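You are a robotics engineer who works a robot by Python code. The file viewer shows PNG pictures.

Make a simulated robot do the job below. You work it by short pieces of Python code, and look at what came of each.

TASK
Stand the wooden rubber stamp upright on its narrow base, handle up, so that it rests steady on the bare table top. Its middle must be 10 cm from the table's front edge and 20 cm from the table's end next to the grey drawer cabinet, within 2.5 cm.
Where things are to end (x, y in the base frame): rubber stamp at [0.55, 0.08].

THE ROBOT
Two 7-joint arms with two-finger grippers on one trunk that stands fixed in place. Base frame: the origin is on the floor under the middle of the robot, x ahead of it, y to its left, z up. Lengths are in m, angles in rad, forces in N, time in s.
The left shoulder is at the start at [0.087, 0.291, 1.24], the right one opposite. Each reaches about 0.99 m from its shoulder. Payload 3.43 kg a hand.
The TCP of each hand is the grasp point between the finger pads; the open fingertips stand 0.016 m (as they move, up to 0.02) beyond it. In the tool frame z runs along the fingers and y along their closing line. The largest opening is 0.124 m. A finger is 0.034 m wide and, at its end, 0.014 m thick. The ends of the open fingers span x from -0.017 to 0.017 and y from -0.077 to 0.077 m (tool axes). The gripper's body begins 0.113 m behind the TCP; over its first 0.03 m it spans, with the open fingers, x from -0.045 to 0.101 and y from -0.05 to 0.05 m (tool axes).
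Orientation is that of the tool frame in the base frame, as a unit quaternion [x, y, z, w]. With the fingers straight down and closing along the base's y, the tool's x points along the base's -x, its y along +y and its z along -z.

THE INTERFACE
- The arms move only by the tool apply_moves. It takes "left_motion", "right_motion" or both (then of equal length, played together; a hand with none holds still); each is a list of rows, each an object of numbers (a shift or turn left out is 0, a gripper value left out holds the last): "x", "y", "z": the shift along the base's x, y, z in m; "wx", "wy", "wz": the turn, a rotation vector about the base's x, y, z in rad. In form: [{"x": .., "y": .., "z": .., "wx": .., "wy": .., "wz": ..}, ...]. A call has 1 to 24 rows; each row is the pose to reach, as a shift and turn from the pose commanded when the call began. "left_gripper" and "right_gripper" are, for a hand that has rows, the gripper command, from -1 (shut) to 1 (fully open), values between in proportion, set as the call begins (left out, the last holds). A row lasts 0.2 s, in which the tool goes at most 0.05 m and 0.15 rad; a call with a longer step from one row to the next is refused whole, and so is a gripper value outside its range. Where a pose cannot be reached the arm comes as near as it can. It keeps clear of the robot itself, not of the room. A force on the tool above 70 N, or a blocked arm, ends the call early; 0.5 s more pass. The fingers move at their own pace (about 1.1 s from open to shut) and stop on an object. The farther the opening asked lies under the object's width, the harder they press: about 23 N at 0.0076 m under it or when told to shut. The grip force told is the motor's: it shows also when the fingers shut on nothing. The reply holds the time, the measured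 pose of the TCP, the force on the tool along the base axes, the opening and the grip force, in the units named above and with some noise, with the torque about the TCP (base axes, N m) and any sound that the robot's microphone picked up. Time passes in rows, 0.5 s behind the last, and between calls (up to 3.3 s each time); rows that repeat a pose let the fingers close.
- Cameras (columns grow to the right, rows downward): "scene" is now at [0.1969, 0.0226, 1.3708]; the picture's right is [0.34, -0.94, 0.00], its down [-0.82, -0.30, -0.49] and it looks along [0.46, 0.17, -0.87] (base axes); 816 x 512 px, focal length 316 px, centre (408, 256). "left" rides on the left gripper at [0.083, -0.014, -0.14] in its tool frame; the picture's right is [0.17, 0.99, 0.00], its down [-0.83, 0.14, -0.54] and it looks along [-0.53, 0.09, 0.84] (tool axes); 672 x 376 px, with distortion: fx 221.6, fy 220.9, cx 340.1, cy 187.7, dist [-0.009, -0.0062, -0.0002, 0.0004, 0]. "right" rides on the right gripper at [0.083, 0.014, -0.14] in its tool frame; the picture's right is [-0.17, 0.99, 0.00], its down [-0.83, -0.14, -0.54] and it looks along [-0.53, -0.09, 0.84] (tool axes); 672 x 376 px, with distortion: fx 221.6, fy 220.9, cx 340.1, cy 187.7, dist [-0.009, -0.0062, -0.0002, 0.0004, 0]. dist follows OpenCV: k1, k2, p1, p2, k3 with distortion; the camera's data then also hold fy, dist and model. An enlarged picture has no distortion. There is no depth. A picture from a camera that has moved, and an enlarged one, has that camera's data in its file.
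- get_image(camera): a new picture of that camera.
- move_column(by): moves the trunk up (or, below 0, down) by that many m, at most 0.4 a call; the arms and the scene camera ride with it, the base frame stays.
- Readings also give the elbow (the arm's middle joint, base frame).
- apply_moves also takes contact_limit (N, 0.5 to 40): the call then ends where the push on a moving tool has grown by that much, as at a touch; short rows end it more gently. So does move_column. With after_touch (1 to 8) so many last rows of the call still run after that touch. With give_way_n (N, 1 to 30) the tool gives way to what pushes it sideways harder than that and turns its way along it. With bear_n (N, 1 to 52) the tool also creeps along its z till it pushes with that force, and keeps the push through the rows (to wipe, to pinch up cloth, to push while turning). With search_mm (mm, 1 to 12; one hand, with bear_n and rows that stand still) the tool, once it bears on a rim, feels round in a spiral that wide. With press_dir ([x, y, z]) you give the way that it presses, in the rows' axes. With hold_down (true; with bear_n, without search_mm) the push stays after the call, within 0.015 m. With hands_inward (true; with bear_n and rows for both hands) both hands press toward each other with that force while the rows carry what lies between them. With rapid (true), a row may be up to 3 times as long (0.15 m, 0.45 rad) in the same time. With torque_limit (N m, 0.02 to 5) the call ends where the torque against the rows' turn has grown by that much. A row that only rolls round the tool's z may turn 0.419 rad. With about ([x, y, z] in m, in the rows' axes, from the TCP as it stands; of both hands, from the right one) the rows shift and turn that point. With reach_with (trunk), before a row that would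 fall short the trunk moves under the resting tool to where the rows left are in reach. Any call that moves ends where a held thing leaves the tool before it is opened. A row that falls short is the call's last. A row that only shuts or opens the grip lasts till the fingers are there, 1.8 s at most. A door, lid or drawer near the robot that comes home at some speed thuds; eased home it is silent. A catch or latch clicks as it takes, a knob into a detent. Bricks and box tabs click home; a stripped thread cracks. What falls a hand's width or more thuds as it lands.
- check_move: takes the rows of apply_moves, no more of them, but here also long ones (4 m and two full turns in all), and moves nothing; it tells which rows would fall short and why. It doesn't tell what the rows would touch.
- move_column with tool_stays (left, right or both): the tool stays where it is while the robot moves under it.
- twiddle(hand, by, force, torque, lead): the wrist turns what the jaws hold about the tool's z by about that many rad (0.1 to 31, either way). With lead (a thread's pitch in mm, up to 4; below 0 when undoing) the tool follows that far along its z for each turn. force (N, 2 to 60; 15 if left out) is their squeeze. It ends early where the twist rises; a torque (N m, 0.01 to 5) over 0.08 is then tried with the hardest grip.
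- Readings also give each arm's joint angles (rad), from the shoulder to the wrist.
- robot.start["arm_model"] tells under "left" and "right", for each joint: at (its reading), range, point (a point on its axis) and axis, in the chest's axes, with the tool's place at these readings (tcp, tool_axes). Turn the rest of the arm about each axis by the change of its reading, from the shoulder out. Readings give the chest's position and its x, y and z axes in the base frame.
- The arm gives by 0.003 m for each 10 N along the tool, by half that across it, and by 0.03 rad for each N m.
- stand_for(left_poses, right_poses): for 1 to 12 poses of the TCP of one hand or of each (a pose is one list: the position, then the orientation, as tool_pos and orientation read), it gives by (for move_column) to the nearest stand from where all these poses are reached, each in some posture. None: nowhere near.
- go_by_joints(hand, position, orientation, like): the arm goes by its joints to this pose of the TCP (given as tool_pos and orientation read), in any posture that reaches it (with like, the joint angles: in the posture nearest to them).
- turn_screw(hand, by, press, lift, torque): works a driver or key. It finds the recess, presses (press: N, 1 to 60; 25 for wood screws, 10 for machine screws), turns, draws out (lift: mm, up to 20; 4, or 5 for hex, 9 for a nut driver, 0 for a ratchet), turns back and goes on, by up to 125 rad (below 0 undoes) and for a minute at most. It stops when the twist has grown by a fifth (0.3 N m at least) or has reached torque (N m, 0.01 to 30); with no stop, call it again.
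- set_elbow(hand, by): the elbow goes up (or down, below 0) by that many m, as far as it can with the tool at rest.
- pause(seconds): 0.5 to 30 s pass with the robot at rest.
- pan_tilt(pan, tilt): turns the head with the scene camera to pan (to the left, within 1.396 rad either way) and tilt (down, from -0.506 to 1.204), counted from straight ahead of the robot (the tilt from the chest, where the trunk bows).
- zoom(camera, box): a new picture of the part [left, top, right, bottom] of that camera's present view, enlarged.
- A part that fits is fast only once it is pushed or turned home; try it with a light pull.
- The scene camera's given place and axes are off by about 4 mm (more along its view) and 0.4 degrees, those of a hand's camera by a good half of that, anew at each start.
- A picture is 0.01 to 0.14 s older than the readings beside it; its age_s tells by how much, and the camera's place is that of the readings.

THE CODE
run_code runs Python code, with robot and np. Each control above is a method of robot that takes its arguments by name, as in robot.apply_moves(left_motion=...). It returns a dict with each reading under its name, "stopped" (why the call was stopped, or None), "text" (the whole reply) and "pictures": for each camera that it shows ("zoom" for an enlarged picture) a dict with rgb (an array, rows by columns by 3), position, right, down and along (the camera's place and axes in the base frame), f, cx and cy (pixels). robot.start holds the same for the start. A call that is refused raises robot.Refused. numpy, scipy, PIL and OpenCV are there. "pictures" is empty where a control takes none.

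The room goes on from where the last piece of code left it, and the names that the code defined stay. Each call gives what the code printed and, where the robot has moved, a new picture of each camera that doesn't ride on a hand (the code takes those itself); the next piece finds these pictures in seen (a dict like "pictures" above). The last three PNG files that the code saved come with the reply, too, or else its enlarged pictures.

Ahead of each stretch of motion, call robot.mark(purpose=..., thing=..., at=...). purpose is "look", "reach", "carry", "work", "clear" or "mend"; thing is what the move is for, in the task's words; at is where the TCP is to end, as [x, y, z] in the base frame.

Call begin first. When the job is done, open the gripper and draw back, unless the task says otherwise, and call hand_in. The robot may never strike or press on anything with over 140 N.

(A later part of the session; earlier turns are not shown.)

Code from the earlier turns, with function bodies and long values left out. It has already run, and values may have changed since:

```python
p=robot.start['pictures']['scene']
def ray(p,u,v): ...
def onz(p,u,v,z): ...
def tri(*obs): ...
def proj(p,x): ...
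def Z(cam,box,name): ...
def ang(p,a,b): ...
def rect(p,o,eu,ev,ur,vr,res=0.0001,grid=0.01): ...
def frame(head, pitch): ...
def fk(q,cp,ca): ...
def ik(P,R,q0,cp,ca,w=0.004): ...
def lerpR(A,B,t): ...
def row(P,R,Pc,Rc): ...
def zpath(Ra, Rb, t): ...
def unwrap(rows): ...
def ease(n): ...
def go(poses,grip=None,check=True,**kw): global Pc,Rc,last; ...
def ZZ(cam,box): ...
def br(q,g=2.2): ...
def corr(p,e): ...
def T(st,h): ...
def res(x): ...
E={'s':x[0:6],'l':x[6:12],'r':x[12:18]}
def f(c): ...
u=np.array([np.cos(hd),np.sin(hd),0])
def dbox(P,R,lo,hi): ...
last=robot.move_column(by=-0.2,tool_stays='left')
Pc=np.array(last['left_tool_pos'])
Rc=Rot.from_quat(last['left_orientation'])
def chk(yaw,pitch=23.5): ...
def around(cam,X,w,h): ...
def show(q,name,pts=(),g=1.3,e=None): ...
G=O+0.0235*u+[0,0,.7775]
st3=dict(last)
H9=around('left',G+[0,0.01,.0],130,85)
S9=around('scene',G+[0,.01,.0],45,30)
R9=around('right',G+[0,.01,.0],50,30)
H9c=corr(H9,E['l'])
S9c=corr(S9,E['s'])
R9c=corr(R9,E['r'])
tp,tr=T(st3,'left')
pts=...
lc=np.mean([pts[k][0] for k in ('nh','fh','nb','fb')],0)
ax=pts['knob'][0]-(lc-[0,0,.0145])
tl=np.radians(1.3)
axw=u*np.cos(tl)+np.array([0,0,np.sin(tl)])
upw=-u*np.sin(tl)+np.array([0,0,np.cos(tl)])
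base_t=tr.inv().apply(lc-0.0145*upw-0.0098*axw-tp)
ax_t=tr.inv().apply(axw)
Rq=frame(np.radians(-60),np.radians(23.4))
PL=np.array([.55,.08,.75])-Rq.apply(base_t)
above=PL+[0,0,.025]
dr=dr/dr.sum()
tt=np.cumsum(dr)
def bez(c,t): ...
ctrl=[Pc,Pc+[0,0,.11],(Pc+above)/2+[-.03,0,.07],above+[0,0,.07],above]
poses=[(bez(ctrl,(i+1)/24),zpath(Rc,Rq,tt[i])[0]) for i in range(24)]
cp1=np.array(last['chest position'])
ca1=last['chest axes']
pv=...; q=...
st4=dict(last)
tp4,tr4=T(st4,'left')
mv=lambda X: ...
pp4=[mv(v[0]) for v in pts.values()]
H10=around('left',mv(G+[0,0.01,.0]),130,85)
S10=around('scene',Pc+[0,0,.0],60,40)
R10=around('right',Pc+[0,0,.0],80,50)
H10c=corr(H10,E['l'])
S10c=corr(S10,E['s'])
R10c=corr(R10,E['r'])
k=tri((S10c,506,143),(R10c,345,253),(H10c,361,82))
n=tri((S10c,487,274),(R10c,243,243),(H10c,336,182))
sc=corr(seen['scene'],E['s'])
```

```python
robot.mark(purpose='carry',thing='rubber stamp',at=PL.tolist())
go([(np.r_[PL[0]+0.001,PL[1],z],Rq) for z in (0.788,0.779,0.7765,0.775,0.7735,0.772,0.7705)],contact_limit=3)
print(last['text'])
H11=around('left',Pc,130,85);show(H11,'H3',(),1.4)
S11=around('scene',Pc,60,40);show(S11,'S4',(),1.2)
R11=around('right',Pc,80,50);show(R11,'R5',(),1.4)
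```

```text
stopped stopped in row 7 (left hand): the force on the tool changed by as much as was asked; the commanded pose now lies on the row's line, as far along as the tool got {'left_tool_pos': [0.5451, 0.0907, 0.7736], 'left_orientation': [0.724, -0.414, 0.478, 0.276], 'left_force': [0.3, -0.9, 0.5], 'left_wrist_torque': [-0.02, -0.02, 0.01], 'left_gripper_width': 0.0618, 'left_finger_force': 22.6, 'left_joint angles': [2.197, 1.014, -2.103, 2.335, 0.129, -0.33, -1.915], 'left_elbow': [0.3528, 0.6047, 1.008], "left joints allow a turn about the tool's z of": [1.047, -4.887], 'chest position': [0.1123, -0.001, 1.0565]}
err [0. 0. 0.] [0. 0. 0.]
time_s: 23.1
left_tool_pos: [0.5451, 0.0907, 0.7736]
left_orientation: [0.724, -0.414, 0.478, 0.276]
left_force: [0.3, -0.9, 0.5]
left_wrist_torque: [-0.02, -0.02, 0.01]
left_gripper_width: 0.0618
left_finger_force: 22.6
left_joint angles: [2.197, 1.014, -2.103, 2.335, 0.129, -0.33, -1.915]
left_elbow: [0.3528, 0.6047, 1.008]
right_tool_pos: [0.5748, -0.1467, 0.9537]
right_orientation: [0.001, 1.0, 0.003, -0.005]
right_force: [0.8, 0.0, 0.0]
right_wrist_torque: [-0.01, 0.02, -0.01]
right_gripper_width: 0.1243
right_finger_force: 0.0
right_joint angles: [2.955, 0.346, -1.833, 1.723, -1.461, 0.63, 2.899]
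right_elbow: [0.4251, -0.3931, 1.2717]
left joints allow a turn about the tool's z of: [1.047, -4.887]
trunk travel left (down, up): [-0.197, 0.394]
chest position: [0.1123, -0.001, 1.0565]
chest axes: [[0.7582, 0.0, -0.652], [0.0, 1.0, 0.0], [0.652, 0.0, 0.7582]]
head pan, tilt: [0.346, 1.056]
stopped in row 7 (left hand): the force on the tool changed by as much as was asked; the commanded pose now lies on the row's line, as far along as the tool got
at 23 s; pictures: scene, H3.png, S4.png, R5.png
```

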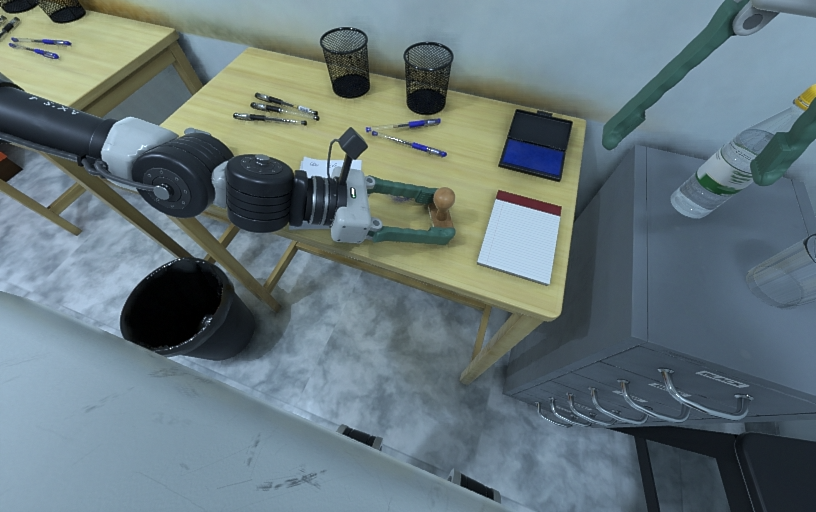

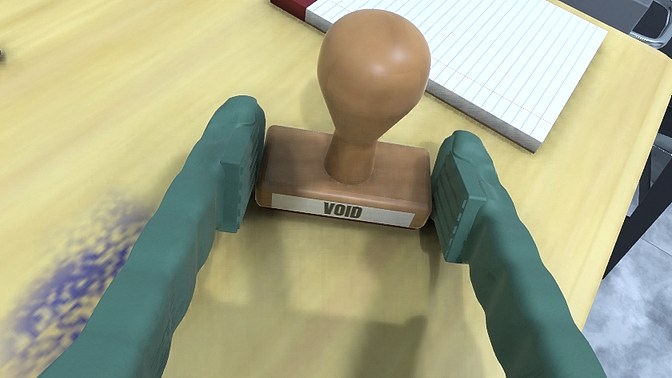

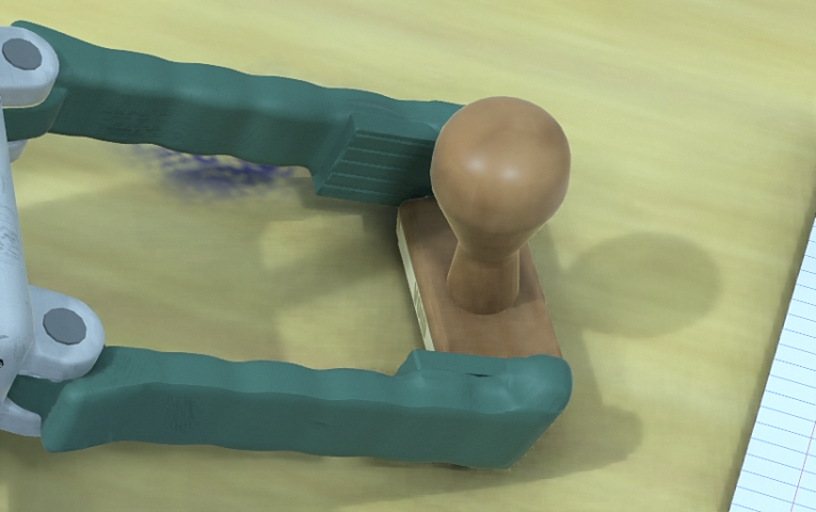

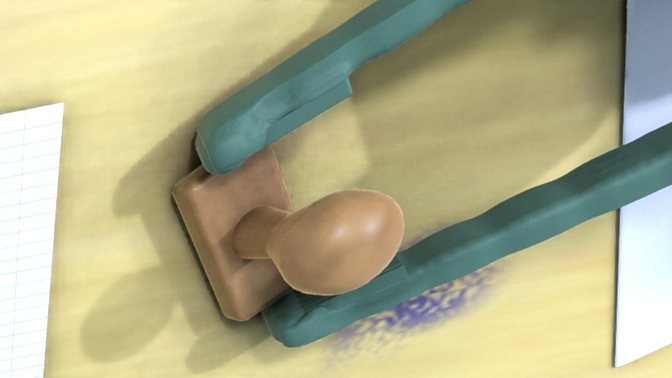

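```python
Pa=Pc.copy();bk=np.array([-.5,.866,0]);end=Pa+bk*0.055+[0,0,0.115]
robot.mark(purpose='clear',thing='rubber stamp',at=end.tolist())
go([(Pa,Rc)]*3+[(bez([Pa,Pa+bk*.04+[0,0,.035],end],t),Rc) for t in ease(6)],grip=0.7)
S12=around('scene',[.55,.08,.785],55,36);show(S12,'S4',[[.55,.08,.75]],1.2,E['s'])
R12=around('right',[.55,.08,.785],70,42);show(R12,'R5',[[.55,.08,.75]],1.3,E['r'])
H12=robot.get_image(camera='left')['pictures']['left'];show(H12,'H3',(),1.2)
```

```text
Traceback (most recent call last):
  File "code29", line 4, in <module>
    go([(Pa,Rc)]*3+[(bez([Pa,Pa+bk*.04+[0,0,.035],end],t),Rc) for t in ease(6)],grip=0.7)
    ~~^^^^^^^^^^^^^^^^^^^^^^^^^^^^^^^^^^^^^^^^^^^^^^^^^^^^^^^^^^^^^^^^^^^^^^^^^^^^^^^^^^^
  File "code11", line 11, in go
    assert 'every row' in tx,tx
           ^^^^^^^^^^^^^^^^^
AssertionError: left hand would fall short: row 9 (row 9: joint 4 at its end (1 is at the shoulder); short by 0.01 m and 0.0 rad; the last pose is in reach with the trunk moved by 0.05 m; with reach_with the robot looks for a place from which the rows are in reach)
at 23 s; pictures: scene
```

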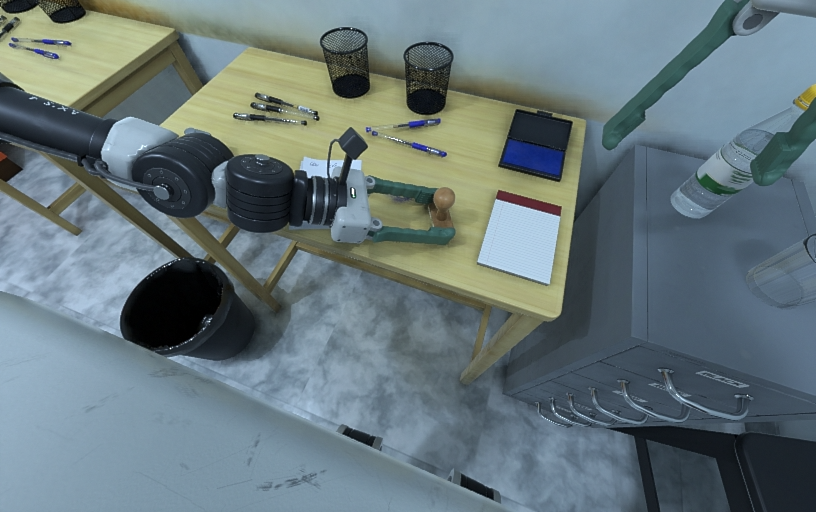

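```python
end=Pa+[0.0,0.07,0.13];Re=frame(np.radians(-70),np.radians(33))
robot.mark(purpose='clear',thing='rubber stamp',at=end.tolist())
go([(Pa,Rc)]*3+[(bez([Pa,Pa+bk*.035+[0,0,.05],end],t),lerpR(Rc,Re,t*t)) for t in ease(6)],grip=0.7)
S12=around('scene',[.55,.08,.785],55,36);show(S12,'S4',[[.55,.08,.75]],1.2,E['s'])
R12=around('right',[.55,.08,.785],70,42);show(R12,'R5',[[.55,.08,.75]],1.3,E['r'])
H12=robot.get_image(camera='left')['pictures']['left'];show(H12,'H3',(),1.2)
```

```text
stopped None {'left_tool_pos': [0.5439, 0.162, 0.9028], 'left_orientation': [0.719, -0.508, 0.387, 0.273], 'left_force': [0.6, -0.2, -0.1], 'left_wrist_torque': [-0.01, 0.0, 0.02], 'left_gripper_width': 0.1056, 'left_finger_force': 0.0, 'left_joint angles': [2.641, 1.211, -1.873, 2.323, -0.515, 0.175, -1.548], 'left_elbow': [0.2852, 0.6397, 1.0942], "left joints allow a turn about the tool's z of": [1.396, -4.538], 'chest position': [0.1111, -0.0, 1.0564]}
err [-0.0012  0.0013 -0.0008] [ 0.0075  0.002  -0.0081]
at 26 s; pictures: scene, S4.png, R5.png, H3.png
```

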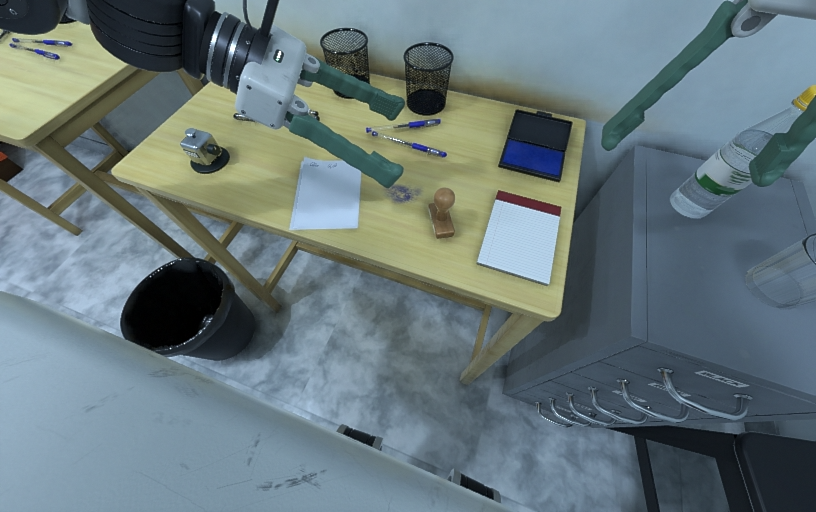

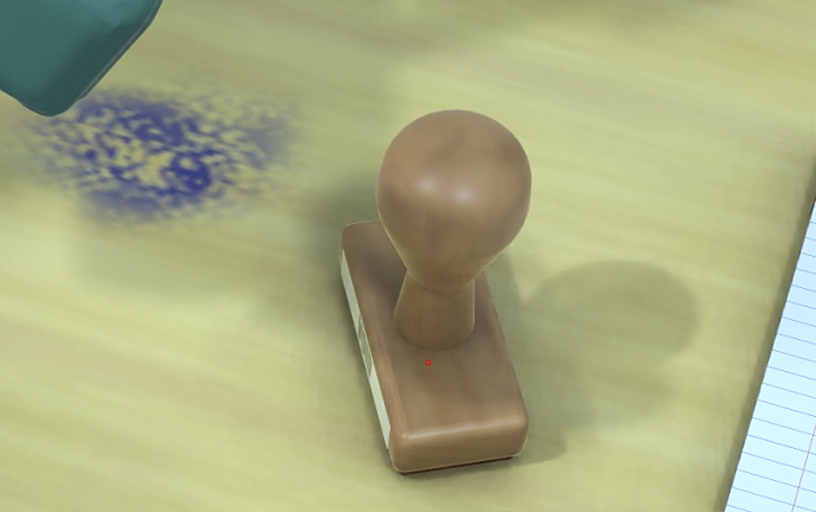

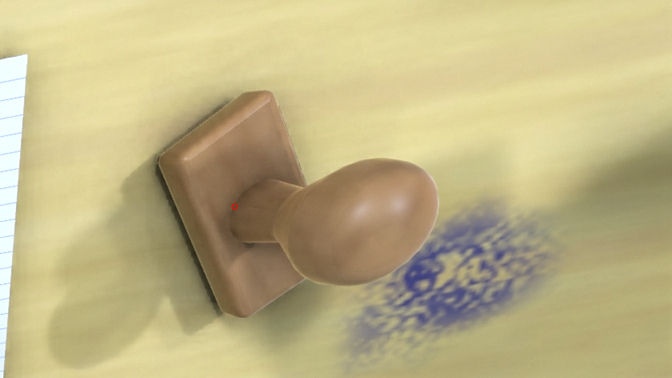

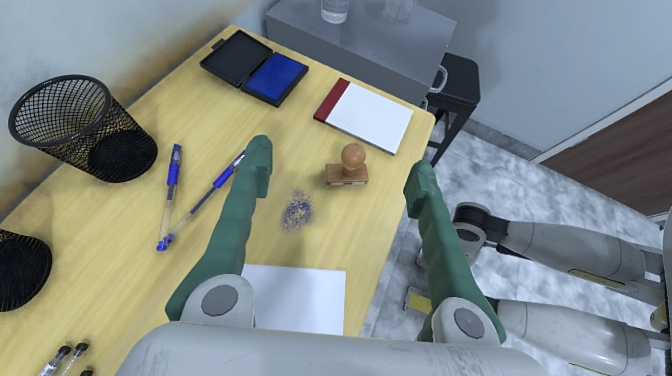

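```python
a_=corr(S12,E['s']);b_=corr(R12,E['r'])
print('knob',tri((a_,454,187),(b_,366,221)),'neck foot',tri((a_,434,319),(b_,260,212)))
sc=corr(seen['scene'],E['s']);p0=corr(p,E['s'])
for n,a,b in [('cup',(429,158),(426,101)),('near pen',(442,202),(444,155)),('far pen',(438,175),(439,121)),('inkpad',(483,212),(499,166)),('paper',(381,260),(358,228))]:
    print(n,onz(p0,*a,.753).round(3),onz(sc,*b,.753).round(3))
```

```text
knob (array([0.55  , 0.0799, 0.8103]), [0.0004, 0.0004]) neck foot (array([0.5509, 0.08  , 0.7644]), [0.0003, 0.0003])
cup [0.835 0.2   0.753] [0.836 0.2   0.753]
near pen [0.7   0.121 0.753] [0.696 0.119 0.753]
far pen [0.783 0.158 0.753] [0.784 0.156 0.753]
inkpad [0.704 0.018 0.753] [0.703 0.018 0.753]
paper [0.495 0.201 0.753] [0.493 0.2   0.753]
at 26 s; pictures: none, as the robot has not moved
```

Request:
hand_in()

```text
Handed in.
```

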